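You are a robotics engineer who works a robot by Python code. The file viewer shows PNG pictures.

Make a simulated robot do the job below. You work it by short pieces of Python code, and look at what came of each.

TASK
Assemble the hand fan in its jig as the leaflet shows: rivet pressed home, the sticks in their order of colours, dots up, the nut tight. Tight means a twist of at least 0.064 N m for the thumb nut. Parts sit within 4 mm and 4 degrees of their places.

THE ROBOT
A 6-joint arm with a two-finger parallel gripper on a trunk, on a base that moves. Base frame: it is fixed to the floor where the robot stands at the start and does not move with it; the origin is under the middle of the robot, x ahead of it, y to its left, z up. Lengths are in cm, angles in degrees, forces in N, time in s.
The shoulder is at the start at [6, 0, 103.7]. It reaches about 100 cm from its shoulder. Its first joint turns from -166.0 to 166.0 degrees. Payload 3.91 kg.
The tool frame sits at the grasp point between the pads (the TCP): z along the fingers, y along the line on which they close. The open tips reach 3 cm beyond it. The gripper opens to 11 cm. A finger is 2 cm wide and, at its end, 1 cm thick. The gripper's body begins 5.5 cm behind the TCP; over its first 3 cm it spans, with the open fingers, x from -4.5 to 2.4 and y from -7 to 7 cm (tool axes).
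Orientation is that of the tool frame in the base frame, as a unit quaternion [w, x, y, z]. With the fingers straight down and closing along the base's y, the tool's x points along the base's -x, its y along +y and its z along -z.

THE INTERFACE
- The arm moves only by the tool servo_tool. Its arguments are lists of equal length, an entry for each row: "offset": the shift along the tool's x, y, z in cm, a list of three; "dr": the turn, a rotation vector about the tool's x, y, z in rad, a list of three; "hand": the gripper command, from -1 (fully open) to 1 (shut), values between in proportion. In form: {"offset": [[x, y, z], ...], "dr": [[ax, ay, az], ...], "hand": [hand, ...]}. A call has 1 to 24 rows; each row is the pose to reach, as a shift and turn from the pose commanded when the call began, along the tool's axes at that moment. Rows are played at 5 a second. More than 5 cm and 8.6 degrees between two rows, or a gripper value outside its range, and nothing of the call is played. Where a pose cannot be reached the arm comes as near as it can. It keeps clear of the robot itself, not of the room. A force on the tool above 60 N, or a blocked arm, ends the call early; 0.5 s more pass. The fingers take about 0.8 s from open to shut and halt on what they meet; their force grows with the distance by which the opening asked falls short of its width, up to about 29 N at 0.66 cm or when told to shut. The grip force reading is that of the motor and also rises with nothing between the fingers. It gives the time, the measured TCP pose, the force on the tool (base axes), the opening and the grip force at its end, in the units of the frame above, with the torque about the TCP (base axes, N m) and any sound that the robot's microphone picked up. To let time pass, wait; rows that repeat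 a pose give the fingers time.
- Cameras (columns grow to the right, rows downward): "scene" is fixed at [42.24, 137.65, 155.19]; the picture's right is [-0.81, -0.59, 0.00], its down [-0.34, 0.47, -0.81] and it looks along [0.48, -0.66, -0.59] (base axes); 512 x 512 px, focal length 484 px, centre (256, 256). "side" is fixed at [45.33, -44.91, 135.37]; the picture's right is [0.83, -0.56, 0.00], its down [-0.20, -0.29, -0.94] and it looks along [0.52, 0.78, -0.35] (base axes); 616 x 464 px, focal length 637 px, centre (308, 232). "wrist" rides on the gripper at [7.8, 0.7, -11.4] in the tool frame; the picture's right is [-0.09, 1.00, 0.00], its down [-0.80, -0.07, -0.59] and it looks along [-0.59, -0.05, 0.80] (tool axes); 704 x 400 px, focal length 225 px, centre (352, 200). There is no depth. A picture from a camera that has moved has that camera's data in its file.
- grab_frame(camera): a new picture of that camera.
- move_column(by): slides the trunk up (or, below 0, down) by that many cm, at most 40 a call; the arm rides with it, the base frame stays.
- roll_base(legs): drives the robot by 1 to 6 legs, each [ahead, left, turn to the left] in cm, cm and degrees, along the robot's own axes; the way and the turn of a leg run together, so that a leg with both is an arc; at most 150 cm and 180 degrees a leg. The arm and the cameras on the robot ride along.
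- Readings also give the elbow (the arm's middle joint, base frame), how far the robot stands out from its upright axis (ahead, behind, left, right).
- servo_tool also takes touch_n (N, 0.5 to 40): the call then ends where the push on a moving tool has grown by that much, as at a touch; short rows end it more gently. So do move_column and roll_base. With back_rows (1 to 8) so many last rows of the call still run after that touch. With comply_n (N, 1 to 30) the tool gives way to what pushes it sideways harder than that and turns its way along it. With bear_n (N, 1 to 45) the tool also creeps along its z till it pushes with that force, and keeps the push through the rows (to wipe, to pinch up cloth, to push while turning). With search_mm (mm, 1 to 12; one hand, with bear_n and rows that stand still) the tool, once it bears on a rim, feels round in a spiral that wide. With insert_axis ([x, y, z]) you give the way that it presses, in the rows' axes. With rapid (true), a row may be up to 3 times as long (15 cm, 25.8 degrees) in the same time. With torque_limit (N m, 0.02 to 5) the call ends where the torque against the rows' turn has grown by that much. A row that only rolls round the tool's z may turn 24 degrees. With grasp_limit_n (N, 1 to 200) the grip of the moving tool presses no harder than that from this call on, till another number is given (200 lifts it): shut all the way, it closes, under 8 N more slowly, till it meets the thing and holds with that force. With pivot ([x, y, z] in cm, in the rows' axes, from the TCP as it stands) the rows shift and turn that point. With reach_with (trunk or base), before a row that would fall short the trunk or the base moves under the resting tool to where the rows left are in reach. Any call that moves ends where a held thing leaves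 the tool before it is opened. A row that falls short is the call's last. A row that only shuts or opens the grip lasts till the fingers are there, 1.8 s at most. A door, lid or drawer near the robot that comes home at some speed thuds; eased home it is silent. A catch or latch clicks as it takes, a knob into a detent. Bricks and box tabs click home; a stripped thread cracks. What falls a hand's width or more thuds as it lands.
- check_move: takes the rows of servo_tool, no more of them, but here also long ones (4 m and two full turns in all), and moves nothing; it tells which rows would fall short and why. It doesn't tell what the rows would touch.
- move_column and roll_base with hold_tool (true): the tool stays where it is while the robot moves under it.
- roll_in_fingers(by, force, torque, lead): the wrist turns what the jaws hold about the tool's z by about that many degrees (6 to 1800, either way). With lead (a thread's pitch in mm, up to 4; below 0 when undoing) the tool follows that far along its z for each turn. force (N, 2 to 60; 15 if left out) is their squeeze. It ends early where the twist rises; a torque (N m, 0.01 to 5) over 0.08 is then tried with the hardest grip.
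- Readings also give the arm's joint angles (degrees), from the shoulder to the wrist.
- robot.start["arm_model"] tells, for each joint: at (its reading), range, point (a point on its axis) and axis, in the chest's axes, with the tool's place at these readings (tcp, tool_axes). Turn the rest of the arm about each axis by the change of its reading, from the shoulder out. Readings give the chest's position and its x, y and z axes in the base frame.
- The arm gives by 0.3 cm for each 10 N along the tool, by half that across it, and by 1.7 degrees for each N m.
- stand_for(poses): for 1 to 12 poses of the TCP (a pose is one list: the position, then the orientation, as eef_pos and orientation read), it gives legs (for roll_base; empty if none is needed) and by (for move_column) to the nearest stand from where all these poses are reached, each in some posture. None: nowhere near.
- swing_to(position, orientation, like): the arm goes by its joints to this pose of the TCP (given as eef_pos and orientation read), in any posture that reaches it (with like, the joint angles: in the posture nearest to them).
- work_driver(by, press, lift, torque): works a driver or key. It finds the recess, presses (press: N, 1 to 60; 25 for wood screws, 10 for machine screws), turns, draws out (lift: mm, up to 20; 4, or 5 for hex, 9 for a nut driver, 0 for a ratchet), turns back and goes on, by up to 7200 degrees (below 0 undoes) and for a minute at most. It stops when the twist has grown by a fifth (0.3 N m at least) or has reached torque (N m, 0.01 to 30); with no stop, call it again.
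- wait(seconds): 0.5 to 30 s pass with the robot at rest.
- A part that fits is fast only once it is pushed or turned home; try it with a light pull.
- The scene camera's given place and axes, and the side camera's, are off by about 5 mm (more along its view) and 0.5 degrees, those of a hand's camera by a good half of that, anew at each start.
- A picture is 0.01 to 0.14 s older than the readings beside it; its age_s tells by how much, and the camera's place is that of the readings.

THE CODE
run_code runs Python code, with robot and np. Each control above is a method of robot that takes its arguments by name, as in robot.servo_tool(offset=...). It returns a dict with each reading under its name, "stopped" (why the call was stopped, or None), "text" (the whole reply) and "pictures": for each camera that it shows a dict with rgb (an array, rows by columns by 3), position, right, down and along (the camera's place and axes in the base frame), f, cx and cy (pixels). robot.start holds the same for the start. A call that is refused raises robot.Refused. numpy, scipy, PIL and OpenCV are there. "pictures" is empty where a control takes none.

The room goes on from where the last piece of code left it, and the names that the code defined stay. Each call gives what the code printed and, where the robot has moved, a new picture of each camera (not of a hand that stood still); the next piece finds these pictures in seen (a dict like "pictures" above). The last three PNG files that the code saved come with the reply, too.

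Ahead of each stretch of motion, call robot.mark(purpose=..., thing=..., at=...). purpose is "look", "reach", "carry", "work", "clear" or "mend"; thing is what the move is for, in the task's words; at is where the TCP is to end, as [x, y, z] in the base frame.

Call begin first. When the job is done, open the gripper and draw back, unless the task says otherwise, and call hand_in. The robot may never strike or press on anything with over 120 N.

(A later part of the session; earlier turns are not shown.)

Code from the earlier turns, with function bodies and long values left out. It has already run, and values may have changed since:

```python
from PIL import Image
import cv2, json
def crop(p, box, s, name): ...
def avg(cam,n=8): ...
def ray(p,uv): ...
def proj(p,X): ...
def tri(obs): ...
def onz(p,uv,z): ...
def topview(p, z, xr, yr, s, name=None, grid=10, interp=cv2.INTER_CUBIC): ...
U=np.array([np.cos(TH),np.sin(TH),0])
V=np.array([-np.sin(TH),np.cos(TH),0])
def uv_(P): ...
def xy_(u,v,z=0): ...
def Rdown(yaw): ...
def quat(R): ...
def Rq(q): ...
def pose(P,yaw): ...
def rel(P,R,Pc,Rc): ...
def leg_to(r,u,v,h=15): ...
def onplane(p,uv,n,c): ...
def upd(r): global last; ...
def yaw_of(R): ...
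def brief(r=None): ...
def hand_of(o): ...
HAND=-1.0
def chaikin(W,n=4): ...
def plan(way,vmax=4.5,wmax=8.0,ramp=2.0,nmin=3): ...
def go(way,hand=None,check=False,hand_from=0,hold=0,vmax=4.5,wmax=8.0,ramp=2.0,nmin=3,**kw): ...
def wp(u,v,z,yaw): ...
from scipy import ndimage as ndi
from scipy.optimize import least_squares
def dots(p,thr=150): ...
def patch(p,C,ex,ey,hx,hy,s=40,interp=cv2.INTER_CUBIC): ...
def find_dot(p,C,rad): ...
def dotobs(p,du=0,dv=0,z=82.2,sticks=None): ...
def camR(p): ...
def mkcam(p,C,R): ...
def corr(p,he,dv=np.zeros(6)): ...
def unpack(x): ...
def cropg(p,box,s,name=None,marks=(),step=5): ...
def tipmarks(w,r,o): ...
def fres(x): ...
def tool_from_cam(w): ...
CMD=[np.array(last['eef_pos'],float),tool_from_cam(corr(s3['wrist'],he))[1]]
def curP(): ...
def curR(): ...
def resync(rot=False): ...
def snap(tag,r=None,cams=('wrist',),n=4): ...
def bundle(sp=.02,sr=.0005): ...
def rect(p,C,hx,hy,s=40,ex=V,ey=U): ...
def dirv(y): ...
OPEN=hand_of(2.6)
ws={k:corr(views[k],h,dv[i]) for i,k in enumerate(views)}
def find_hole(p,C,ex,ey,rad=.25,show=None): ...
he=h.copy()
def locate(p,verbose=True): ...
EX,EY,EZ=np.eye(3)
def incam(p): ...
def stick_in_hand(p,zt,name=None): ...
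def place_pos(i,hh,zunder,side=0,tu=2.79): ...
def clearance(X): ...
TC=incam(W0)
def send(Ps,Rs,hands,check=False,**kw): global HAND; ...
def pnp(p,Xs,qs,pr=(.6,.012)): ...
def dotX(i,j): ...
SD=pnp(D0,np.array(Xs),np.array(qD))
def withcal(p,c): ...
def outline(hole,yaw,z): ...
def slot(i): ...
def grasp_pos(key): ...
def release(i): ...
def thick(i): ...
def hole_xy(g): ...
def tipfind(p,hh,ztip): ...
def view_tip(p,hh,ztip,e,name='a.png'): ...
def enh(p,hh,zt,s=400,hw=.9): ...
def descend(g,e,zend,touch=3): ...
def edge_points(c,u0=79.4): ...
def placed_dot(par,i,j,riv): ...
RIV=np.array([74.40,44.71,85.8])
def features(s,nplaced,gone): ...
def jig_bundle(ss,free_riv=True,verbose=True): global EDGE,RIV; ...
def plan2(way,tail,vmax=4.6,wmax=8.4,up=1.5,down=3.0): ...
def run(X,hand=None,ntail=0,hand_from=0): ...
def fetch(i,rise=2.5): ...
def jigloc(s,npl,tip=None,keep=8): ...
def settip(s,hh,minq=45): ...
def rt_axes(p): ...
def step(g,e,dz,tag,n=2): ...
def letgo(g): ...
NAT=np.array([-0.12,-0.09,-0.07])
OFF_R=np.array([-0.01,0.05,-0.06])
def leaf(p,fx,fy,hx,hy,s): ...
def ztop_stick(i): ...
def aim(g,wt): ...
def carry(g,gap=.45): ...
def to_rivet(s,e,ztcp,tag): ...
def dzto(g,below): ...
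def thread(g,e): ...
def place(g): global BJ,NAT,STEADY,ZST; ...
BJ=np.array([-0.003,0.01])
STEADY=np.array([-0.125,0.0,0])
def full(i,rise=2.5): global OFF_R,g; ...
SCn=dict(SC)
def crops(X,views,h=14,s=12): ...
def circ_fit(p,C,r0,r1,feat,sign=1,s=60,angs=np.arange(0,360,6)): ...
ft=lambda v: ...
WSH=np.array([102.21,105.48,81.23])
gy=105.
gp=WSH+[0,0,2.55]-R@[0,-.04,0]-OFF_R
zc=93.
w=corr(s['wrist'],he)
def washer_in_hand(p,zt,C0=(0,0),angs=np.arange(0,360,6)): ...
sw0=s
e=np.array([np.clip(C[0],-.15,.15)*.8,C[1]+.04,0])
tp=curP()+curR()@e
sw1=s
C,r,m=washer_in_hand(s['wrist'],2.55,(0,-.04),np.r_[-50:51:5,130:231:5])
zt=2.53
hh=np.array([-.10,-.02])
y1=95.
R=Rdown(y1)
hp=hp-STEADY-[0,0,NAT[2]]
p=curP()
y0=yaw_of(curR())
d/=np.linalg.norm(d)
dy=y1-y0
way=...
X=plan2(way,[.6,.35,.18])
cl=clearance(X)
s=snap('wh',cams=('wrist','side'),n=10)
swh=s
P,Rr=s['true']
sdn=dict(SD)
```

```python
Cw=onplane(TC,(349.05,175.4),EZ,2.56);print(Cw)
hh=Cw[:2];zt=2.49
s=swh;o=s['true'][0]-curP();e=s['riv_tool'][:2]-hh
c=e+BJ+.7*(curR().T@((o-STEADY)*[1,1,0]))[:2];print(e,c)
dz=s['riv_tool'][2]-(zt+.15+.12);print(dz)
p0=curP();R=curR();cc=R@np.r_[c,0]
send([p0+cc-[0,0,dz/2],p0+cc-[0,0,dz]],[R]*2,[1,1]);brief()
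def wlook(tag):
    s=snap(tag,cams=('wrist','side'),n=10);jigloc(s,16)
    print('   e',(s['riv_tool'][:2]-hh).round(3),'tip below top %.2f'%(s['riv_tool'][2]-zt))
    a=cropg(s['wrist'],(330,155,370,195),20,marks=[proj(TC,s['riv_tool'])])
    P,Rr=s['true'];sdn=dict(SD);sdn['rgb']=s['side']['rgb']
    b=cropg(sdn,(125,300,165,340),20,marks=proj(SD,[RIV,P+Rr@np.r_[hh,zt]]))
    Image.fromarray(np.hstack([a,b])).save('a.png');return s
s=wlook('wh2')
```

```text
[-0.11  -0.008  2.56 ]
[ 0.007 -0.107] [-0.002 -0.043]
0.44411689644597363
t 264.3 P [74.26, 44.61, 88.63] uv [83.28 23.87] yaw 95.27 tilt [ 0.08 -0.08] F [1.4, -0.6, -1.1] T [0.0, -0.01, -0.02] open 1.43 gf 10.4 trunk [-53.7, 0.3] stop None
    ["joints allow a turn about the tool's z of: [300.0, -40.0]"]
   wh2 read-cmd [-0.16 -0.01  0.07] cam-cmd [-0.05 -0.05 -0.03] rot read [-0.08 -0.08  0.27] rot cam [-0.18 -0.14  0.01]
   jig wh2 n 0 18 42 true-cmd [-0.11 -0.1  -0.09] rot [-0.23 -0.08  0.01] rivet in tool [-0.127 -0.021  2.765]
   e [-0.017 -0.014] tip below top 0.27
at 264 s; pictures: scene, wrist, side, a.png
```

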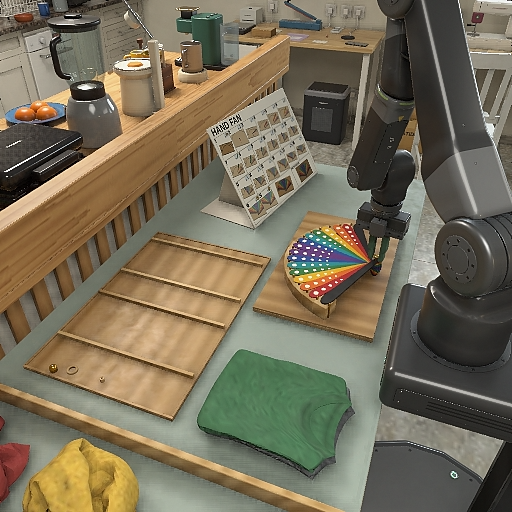

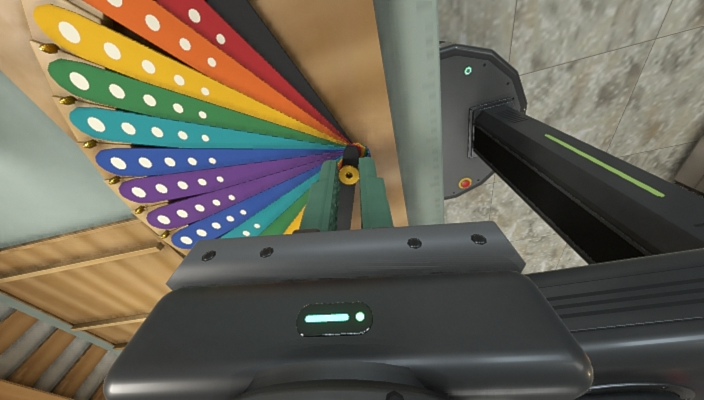

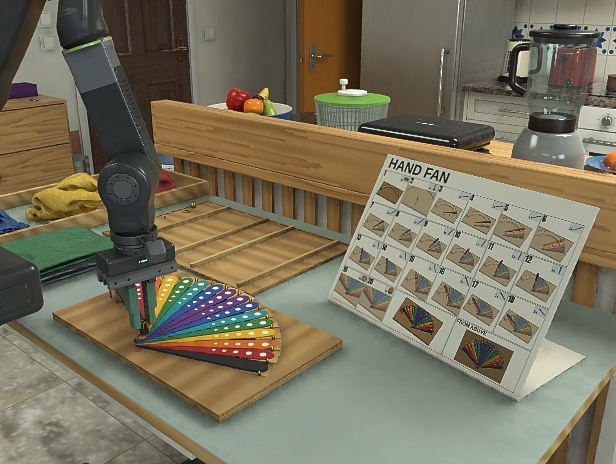

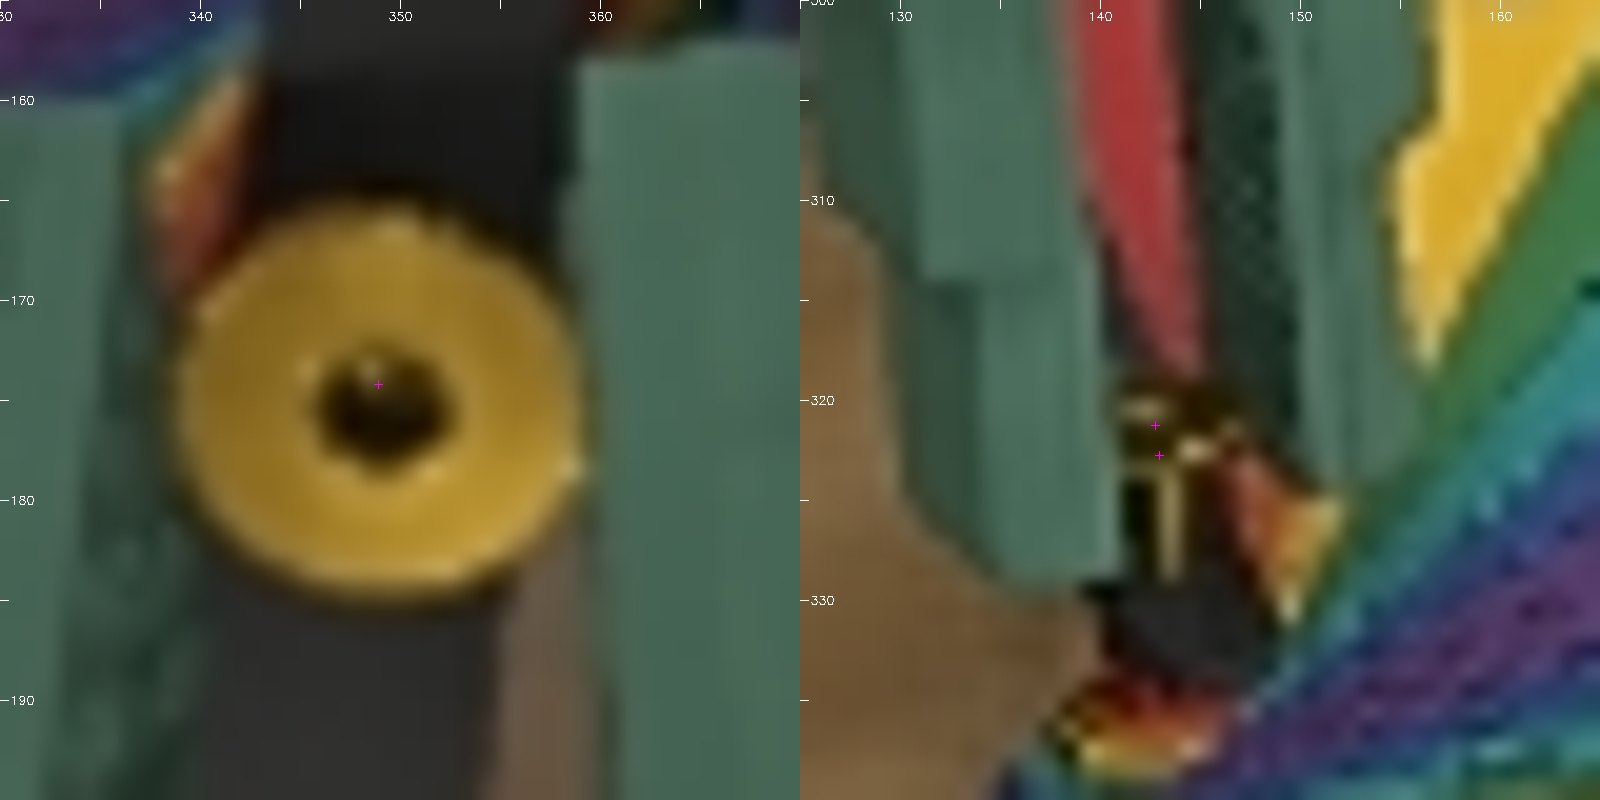

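```python
p0=curP();R=curR()
send([p0-[0,0,.17],p0-[0,0,.34]],[R]*2,[1,1]);brief()
s=wlook('wh3')
```

```text
t 264.8 P [74.31, 44.67, 88.43] uv [83.34 23.92] yaw 95.27 tilt [0.16 0.01] F [0.6, 0.8, 0.1] T [0.01, 0.01, -0.02] open 1.43 gf 10.8 trunk [-53.7, 0.3] stop None
    ["joints allow a turn about the tool's z of: [300.0, -40.0]", 'heard: pop']
   wh3 read-cmd [-0.11  0.05  0.21] cam-cmd [-0.02 -0.04  0.02] rot read [ 0.01 -0.16  0.27] rot cam [-0.19 -0.19  0.13]
   jig wh3 n 0 18 42 true-cmd [-0.12 -0.07 -0.03] rot [-0.24 -0.09  0.04] rivet in tool [-0.101 -0.037  2.484]
   e [ 0.009 -0.03 ] tip below top -0.01
at 265 s; pictures: scene, wrist, side, a.png
```

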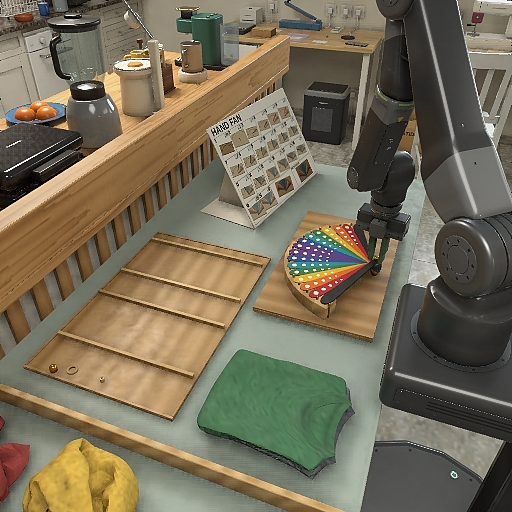

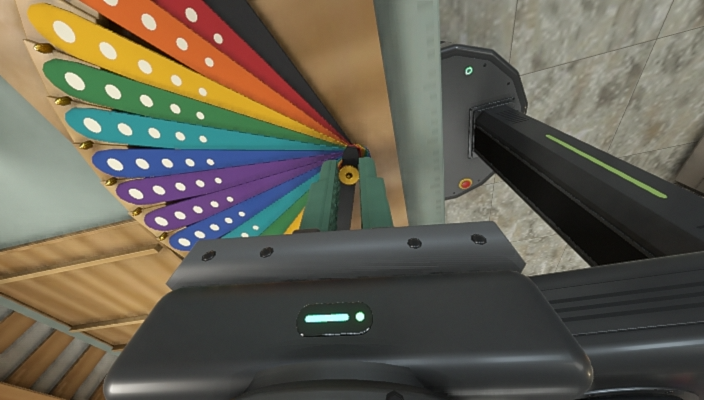

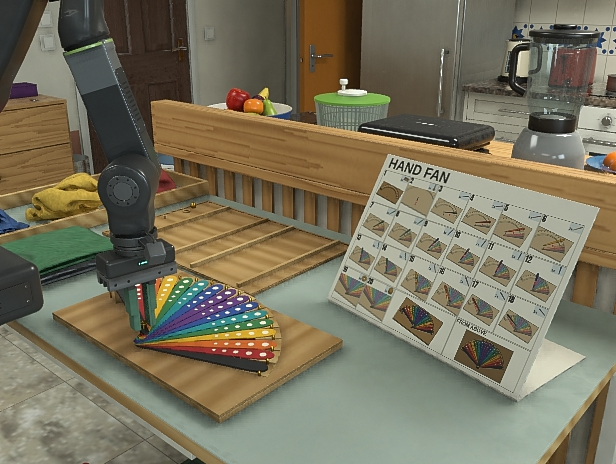

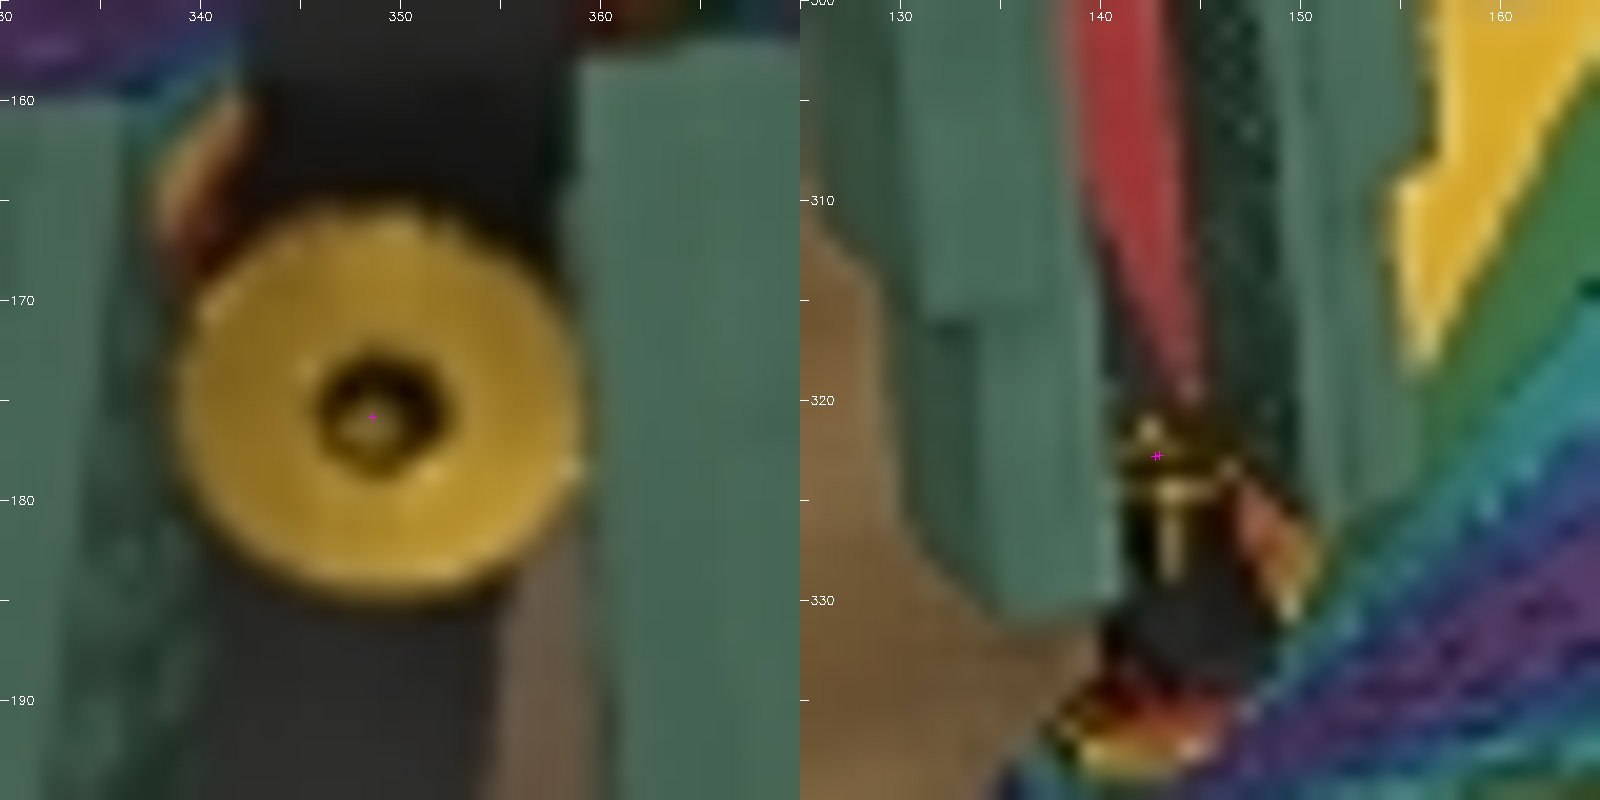

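```python
robot.mark(purpose='clear',thing='washer',at=curP().tolist())
send([curP()],[curR()],[hand_of(2.2)],grasp_limit_n=200);brief()
s=wlook('wrel')
```

```text
t 265.8 P [74.36, 44.52, 88.42] uv [83.35 23.76] yaw 95.27 tilt [ 0. -0.] F [-0.2, -0.1, -0.4] T [0.02, 0.02, 0.03] open 2.22 gf 0.1 trunk [-53.7, 0.3] stop None
    ['mean force: [0.14, 0.08, -0.03]', "joints allow a turn about the tool's z of: [300.0, -40.0]"]
   wrel read-cmd [-0.06 -0.1   0.2 ] cam-cmd [-0.04 -0.08  0.07] rot read [0.   0.   0.27] rot cam [-0.12 -0.23  0.13]
   jig wrel n 0 12 42 true-cmd [-0.06 -0.14 -0.09] rot [-0.19 -0.06  0.05] rivet in tool [-0.17   0.019  2.422]
   e [-0.06   0.027] tip below top -0.07
at 266 s; pictures: scene, wrist, side, a.png
```

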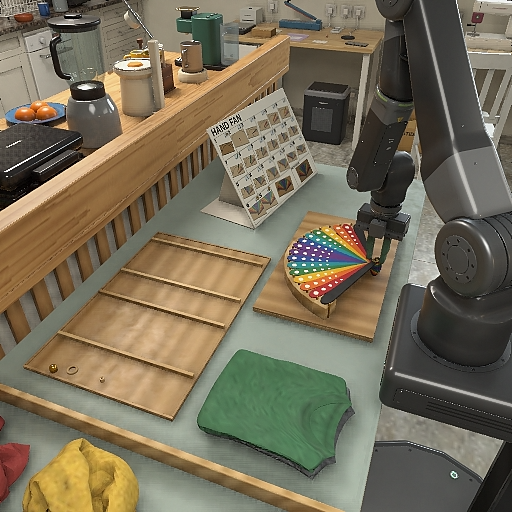

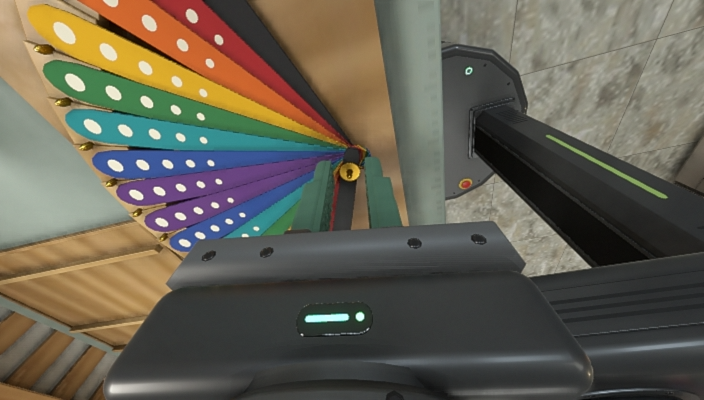

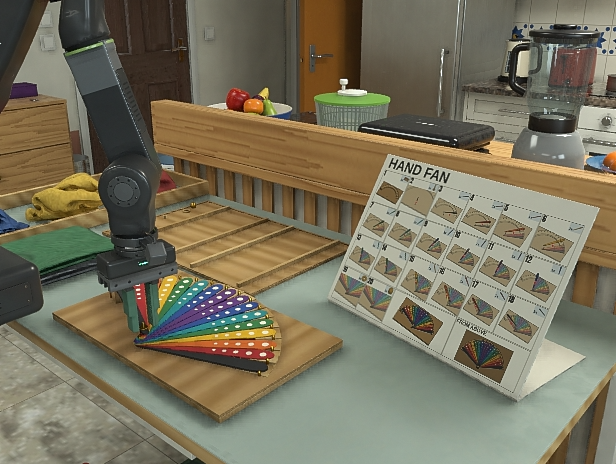

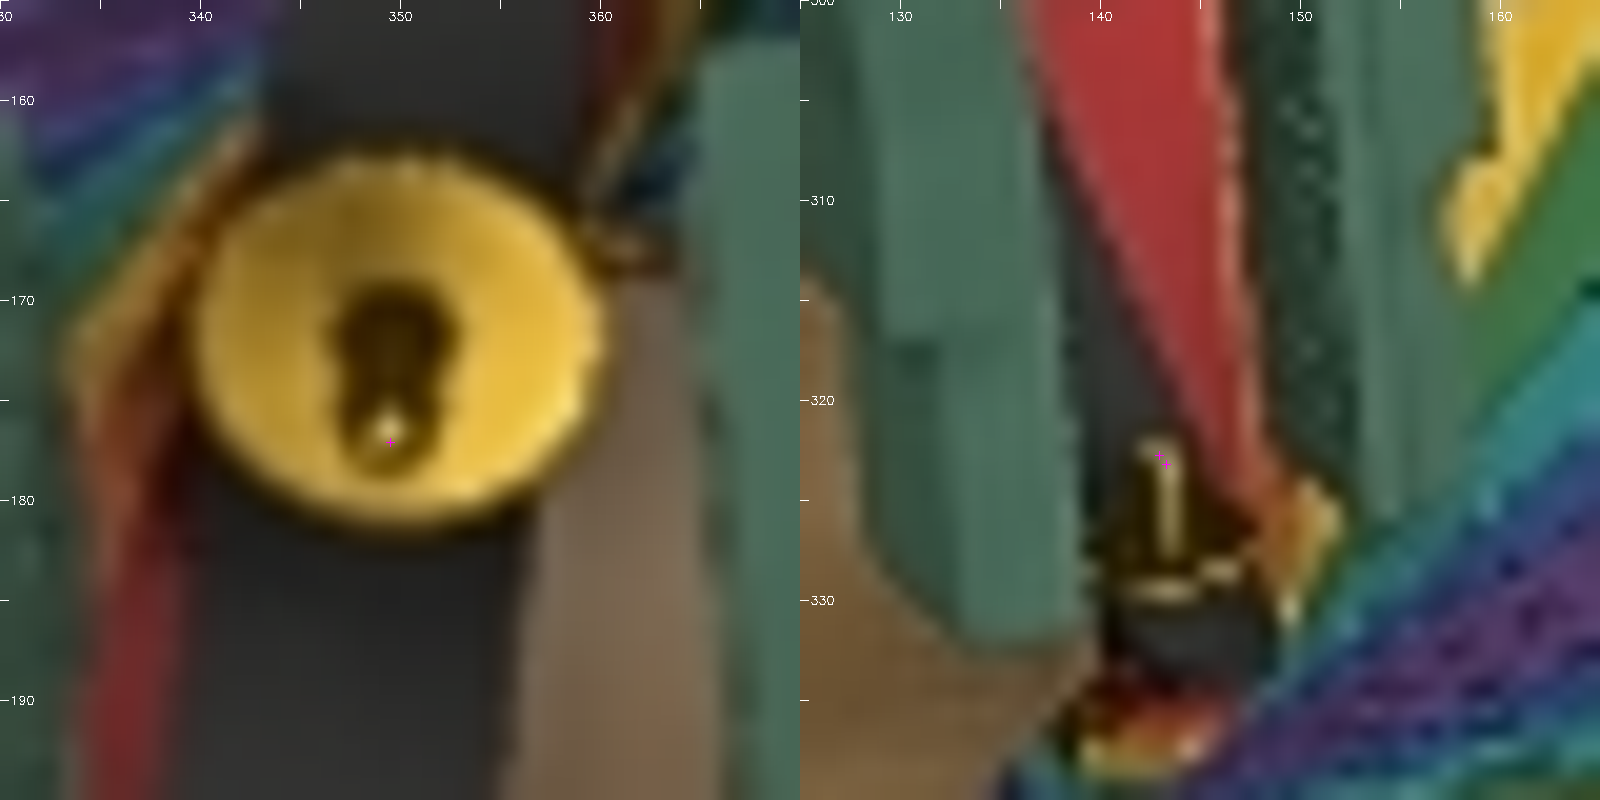

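```python
p0=curP();R=curR();p1=p0+R@[0,.05,0]+[0,0,.22]
robot.mark(purpose='mend',thing='rivet',at=(p1-[0,0,.3]).tolist())
send([p1,p1],[R]*2,[HAND,1]);brief()
send([p1-[0,0,.2],p1-[0,0,.4],p1-[0,0,.4]],[R]*3,[1]*3);brief()
s=wlook('wp')
```

```text
t 266.7 P [74.16, 44.48, 88.7] uv [83.15 23.77] yaw 95.27 tilt [ 0. -0.] F [2.4, 0.2, -1.1] T [0.06, 0.01, -0.03] open 0.3 gf 29.3 trunk [-53.7, 0.3] stop None
    ["joints allow a turn about the tool's z of: [300.0, -40.0]", 'heard: snap']
t 267.4 P [74.15, 44.49, 88.7] uv [83.14 23.78] yaw 95.27 tilt [ 0.08 -0.08] F [1.1, -0.7, 11.3] T [-0.03, 0.01, 0.0] open 0.3 gf 28.7 trunk [-53.7, 0.3] stop None
    ["joints allow a turn about the tool's z of: [300.0, -40.0]"]
   wp read-cmd [-0.22 -0.13  0.66] cam-cmd [ 0.07 -0.03  0.48] rot read [-0.08 -0.08  0.27] rot cam [-0.24 -0.29  0.12]
   jig wp n 0 18 42 true-cmd [-0.02 -0.1   0.35] rot [-0.21 -0.11  0.03] rivet in tool [-0.138  0.019  2.679]
   e [-0.028  0.027] tip below top 0.19
at 267 s; pictures: scene, wrist, side, a.png
```

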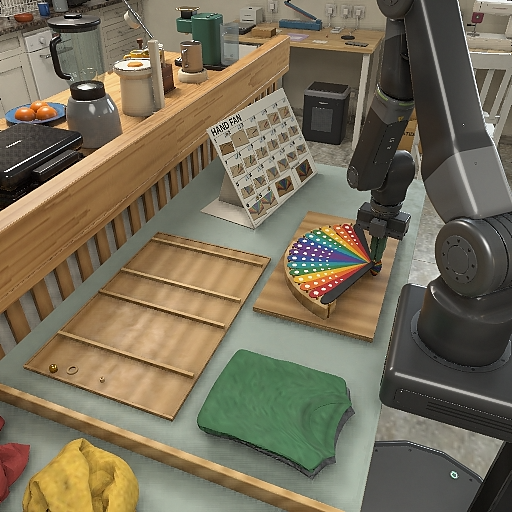

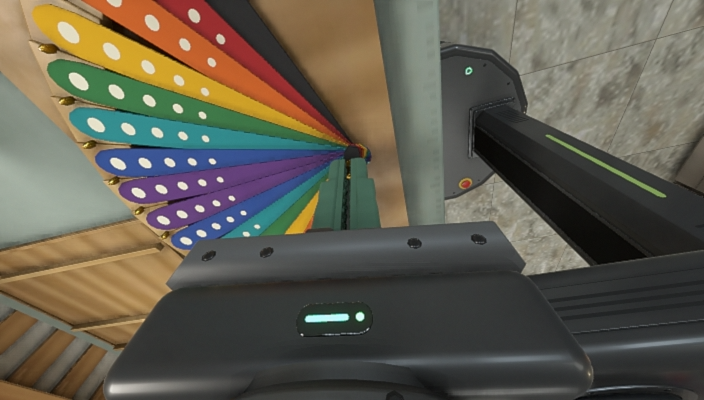

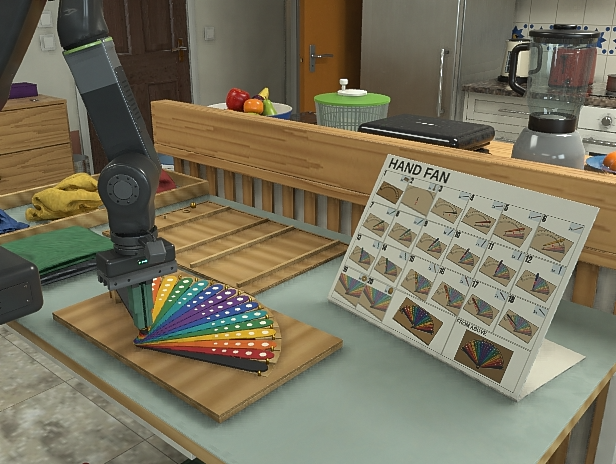

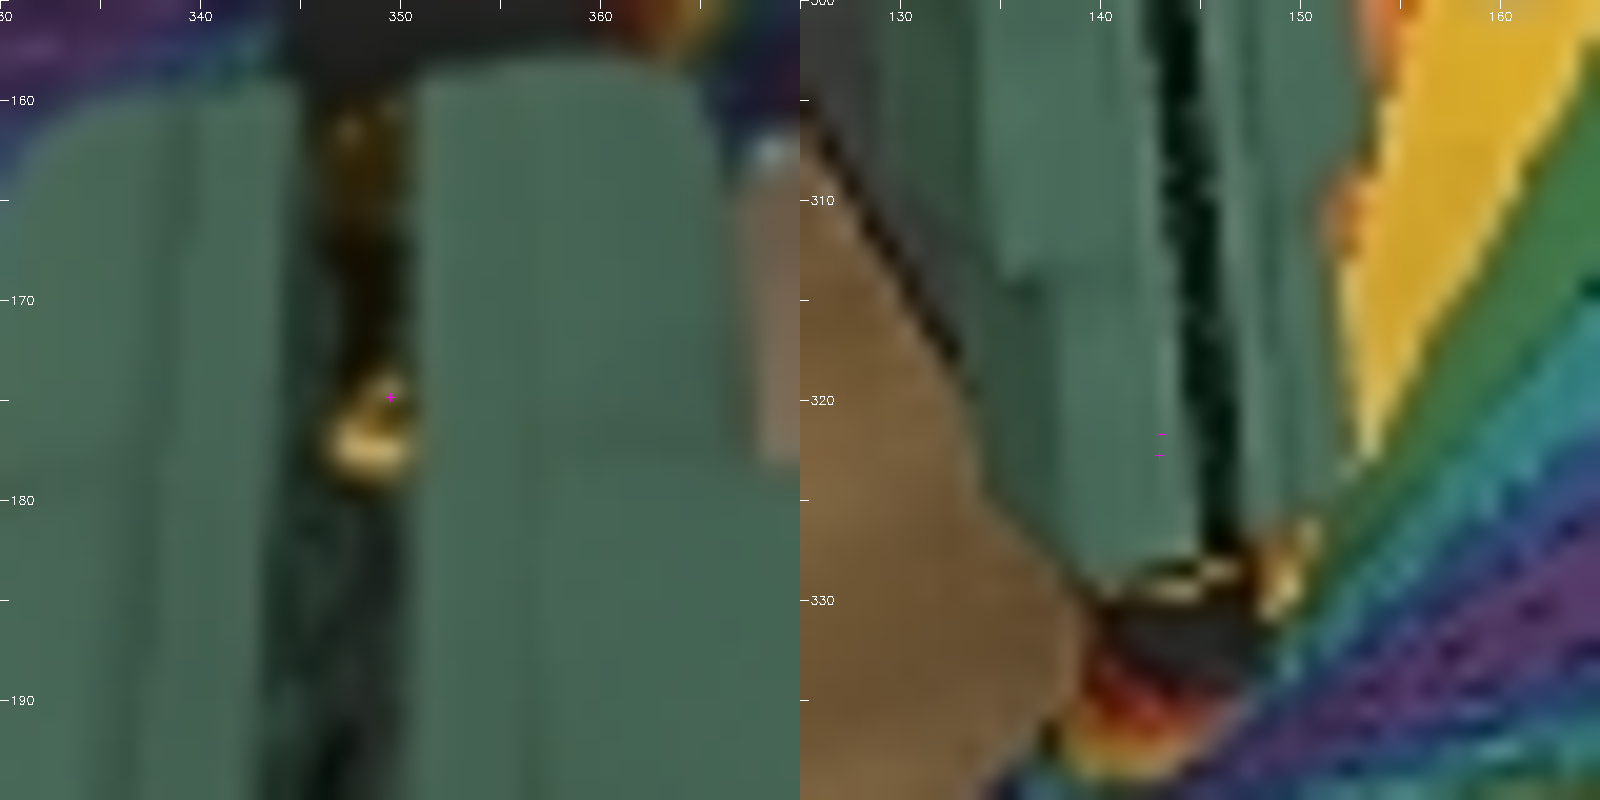

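```python
robot.mark(purpose='clear',thing='rivet',at=(curP()+[0,0,4]).tolist())
send([curP()],[curR()],[OPEN]);brief()
s=wlook('wopen');im0=np.array(Image.open('a.png'))
w0c=corr(sw0['wrist'],he);w1c=corr(sw1['wrist'],he)
sc=avg('scene',16)[0];SCn['rgb']=sc['rgb']
Image.fromarray(crops(np.array([112.0,109.5,81.]),[('w0',w0c),('w1',w1c),('s4',ws['s4']),('scene',SCn)],h=16,s=13)).save('b.png')
```

```text
t 269.1 P [74.18, 44.49, 88.68] uv [83.17 23.77] yaw 95.35 tilt [-0.16 -0.01] F [0.4, -0.1, 0.1] T [0.0, 0.0, 0.0] open 2.57 gf 0.1 trunk [-53.7, 0.3] stop None
    ['mean force: [0.07, 0.15, -0.2]', "joints allow a turn about the tool's z of: [300.0, -40.0]"]
   wopen read-cmd [-0.19 -0.13  0.64] cam-cmd [ 0.06 -0.17  0.32] rot read [-0.01  0.16  0.35] rot cam [0.01 0.01 0.1 ]
   jig wopen n 0 12 42 true-cmd [-0.01 -0.1   0.36] rot [-0.04  0.03  0.03] rivet in tool [-0.124  0.022  2.691]
   e [-0.014  0.03 ] tip below top 0.20
w0 [220.3 199.5] cam [103.4  97.4  95.3] dist 20.6
w1 [216.9 198.6] cam [103.3  97.6  95.2] dist 20.5
s4 [358.3 173.4] cam [101.7 104.  101.4] dist 23.5
scene [ 52.8 368. ] cam [ 42.9 137.8 154.5] dist 104.8
at 269 s; pictures: scene, wrist, side, a.png, b.png
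```

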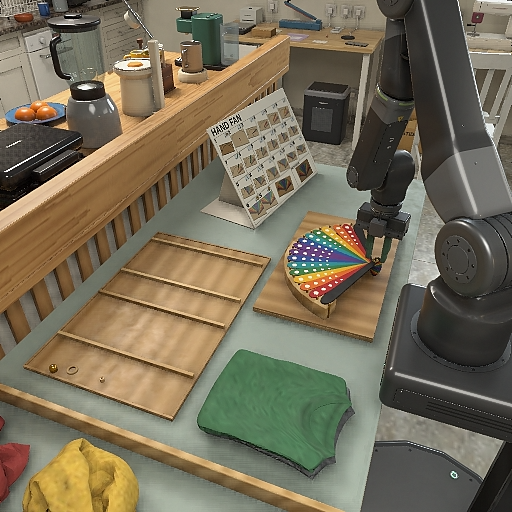

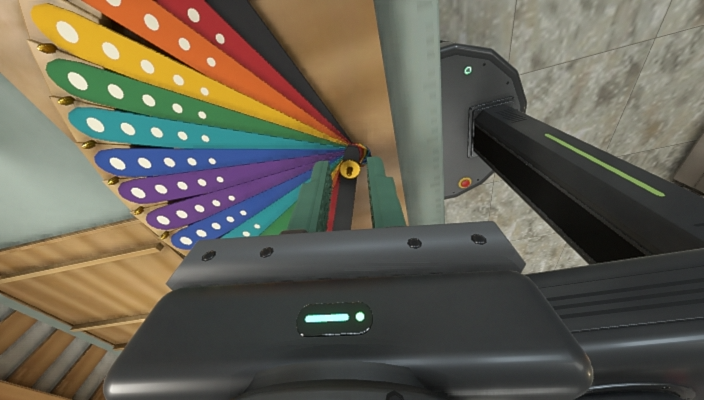

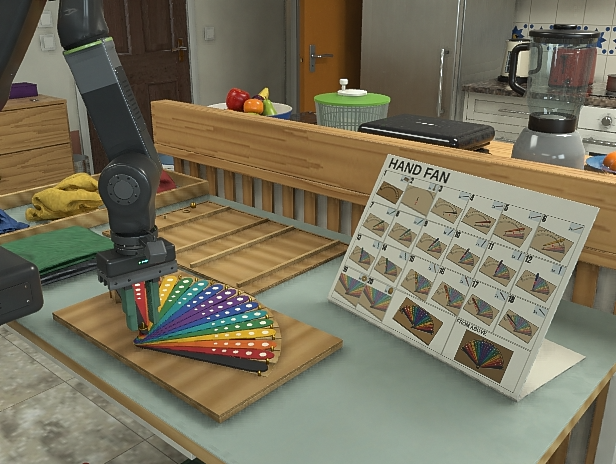

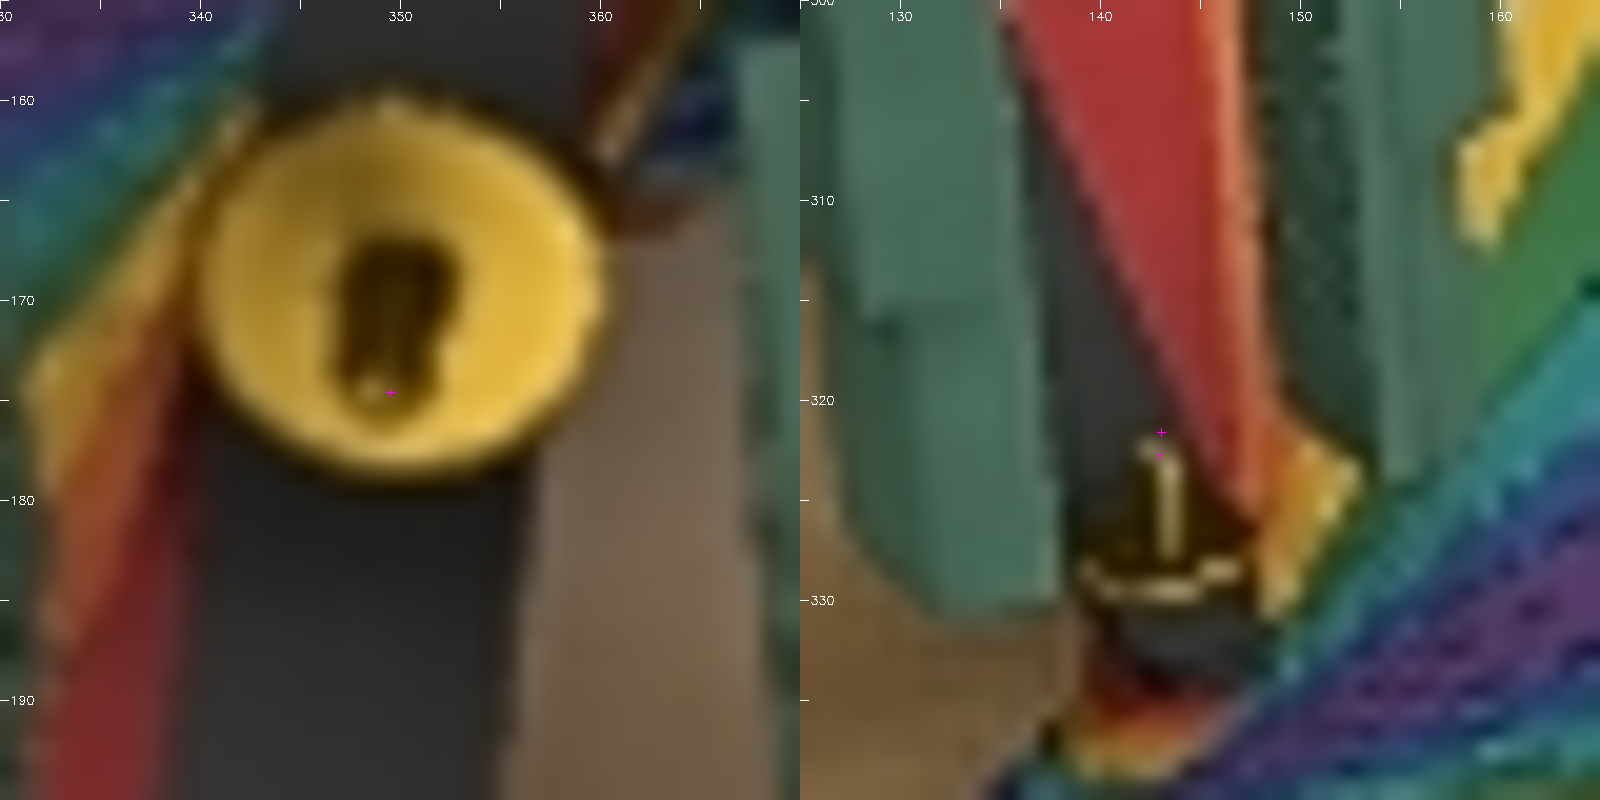

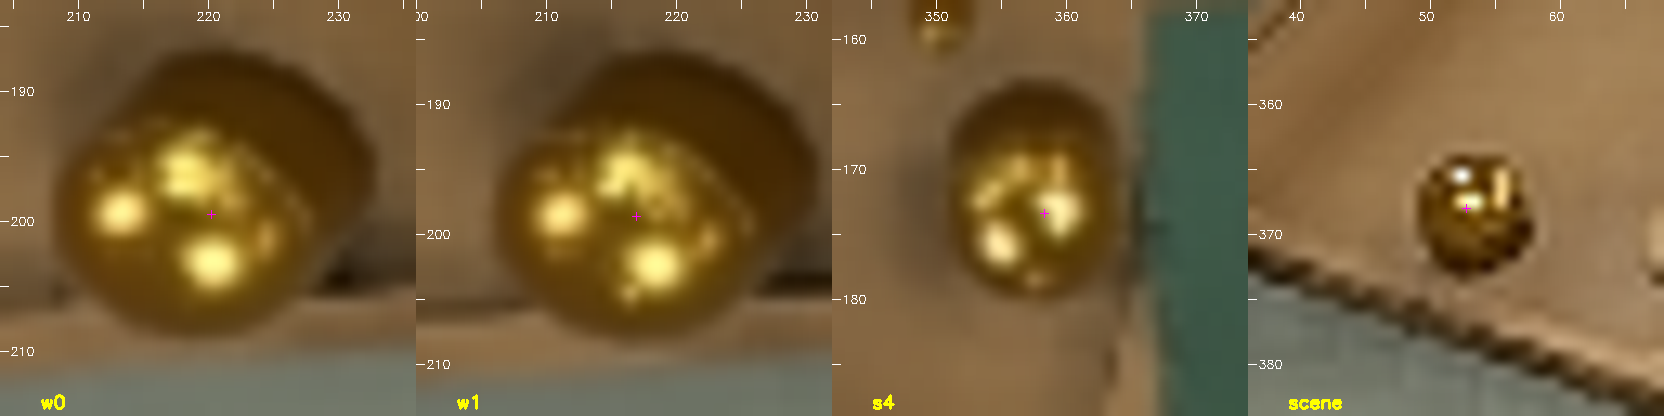

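```python
from scipy.spatial import ConvexHull
def nut_pts(C,r,h1,h2,up=np.array([0,0,1.]),ex=np.array([1.,0,0])):
    ey=np.cross(up,ex);a=np.radians(np.arange(0,360,5));ring=np.cos(a)[:,None]*ex+np.sin(a)[:,None]*ey
    P=[C+r*ring]
    for t in np.radians(np.arange(0,91,6)): P.append(C+r*np.cos(t)*ring+(h1+h2*np.sin(t))*up)
    return np.vstack(P)
def hull_d(q,pts):
    eq=ConvexHull(q).equations;return (pts@eq[:,:2].T+eq[:,2]).max(1)
def sil(p,q,w=2.5,feat=None,n=72,skip=None):
    """edge points near the hull of q"""
    hq=q[ConvexHull(q).vertices];c=hq.mean(0);eq=ConvexHull(q).equations;out=[]
    im=p['rgb'].astype(np.float32)
    for a in np.radians(np.arange(n)*360/n):
        d=np.array([np.cos(a),np.sin(a)]);den=eq[:,:2]@d;t=np.where(den>1e-6,-(eq[:,:2]@c+eq[:,2])/np.maximum(den,1e-6),1e9).min()
        rr=np.arange(t-w,t+w,.1);uv=(c+rr[:,None]*d-.5).astype(np.float32)
        v=cv2.remap(im,uv[None,:,0],uv[None,:,1],cv2.INTER_CUBIC)[0];f=v[:,2] if feat is None else feat(v)
        gd=np.gradient(ndi.gaussian_filter1d(f,3));k=np.argmax(gd)
        if 2<k<len(rr)-3 and gd[k]>.25 and (skip is None or not skip(c+rr[k]*d)): out.append(c+rr[k]*d)
    return np.array(out)
vs=[w0c,w1c,ws['s4']];x=np.array([112.0,109.5,.7,.9,.5,0,0,0,0])
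def mod(x,k):
    o=[x[5:7],x[7:9],np.zeros(2)][k];return proj(vs[k],nut_pts(np.r_[x[:2]+o,80.3],*x[2:5]))
for it in range(3):
    E=[sil(vs[k],mod(x,k),w=[4,2.5,2][it]) for k in range(3)]
    so=least_squares(lambda x:np.concatenate([hull_d(mod(x,k),E[k])/.2 for k in range(3)]+[x[5:]/.1]),x,loss='soft_l1');x=so.x
    print(x.round(3),np.median(np.abs(so.fun)).round(2),[len(e) for e in E])
NUT=x.copy();out=[]
for k in range(3):
    q=mod(x,k);c=q.mean(0).astype(int);b=(c[0]-18,c[1]-18,c[0]+18,c[1]+18);im=cropg(vs[k],b,14,marks=E[k])
    hq=q[ConvexHull(q).vertices];cv2.polylines(im,[((hq-b[:2])*14).astype(np.int32)],True,(0,255,255),1);out.append(im)
Image.fromarray(np.hstack(out)).save('a.png')
```

```text
[111.911 109.445   0.699   0.932   0.526   0.13    0.028   0.032   0.02 ] 1.09 [72, 72, 72]
[111.937 109.407   0.701   0.944   0.503   0.111   0.066   0.007   0.059] 0.65 [72, 72, 72]
[111.94  109.397   0.701   0.923   0.533   0.113   0.075   0.005   0.069] 0.69 [72, 72, 72]
at 269 s; pictures: a.png
```

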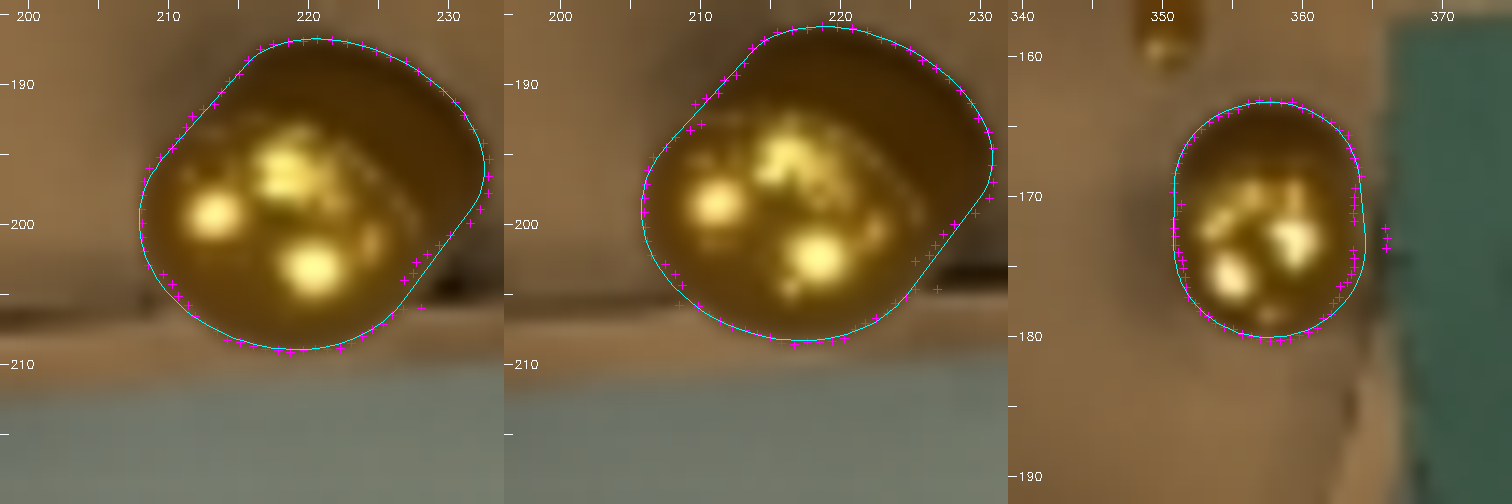

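```python
im=patch(w0c,xy_(134,76,80.3),U,-V,9,4,80)[0].clip(0,255).astype(np.uint8)
for t in range(-9,10): cv2.line(im,(720+80*t,0),(720+80*t,12),(255,255,255),1);cv2.putText(im,str(134+t),(705+80*t,26),0,.45,(255,255,255),1)
for t in range(-4,5): cv2.line(im,(0,320-80*t),(12,320-80*t),(255,255,255),1);cv2.putText(im,str(76+t),(14,325-80*t),0,.45,(255,255,255),1)
Image.fromarray(im).save('b.png')
CMD[0][2]+=0.46
NB=np.array([111.97,109.43,80.3]);gy=105.;ZN=3.36
R=Rdown(gy);gpN=NB+[0,0,ZN]-R@[0,-.01,0]-np.array([-.04,.02,-.06]);gp=gpN+[0,0,1.4]
p=curP();y0=yaw_of(curR());d=gp-p;d[2]=0;d/=np.linalg.norm(d);zc=93.;dy=gy-y0
way=[[p[0],p[1],p[2]+2.2,y0],list((p+d*1.5)[:2])+[zc,y0+.04*dy],list((gp-d*2)[:2])+[91,gy-.04*dy],[gp[0],gp[1],gp[2]+2.5,gy],list(gp)+[gy]]
X=plan2(way,[.7,.3]);print(len(X),clearance(X),uv_(gp))
robot.mark(purpose='reach',thing='thumb nut',at=gpN.tolist())
run(X,ntail=2,hand=hand_of(2.2),hand_from=4);brief()
s=snap('n0',n=12);sn0=s;w=corr(s['wrist'],he);P,Rr=tool_from_cam(w);print('nut base in tool by cam pose',(Rr.T@(NB-P)).round(3),'by cmd',(R.T@(NB-curP())).round(3))
cropg(s['wrist'],(315,135,385,195),13,'a.png',marks=[proj(TC,[0,-.01,ZN+1.4])]);
```

```text
22 (np.float64(39.2), np.float64(136.5)) [136.501  76.692  85.12 ]
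t 274.7 P [111.87, 109.43, 84.75] uv [136.38  76.75] yaw 105.27 tilt [ 0.11 -0.23] F [-0.1, 0.7, -0.2] T [0.01, 0.02, -0.02] open 2.16 gf 0.2 trunk [-53.7, 0.3] stop None
    ["joints allow a turn about the tool's z of: [240.0, -100.0]"]
   n0 read-cmd [-0.13  0.02 -0.37] cam-cmd [ 0.05  0.01 -0.46] rot read [-0.23 -0.11  0.27] rot cam [-0.26 -0.2   0.05]
nut base in tool by cam pose [-0.06   0.086  4.361] by cmd [-0.03   0.023  4.82 ]
at 275 s; pictures: scene, wrist, side, b.png, a.png
```

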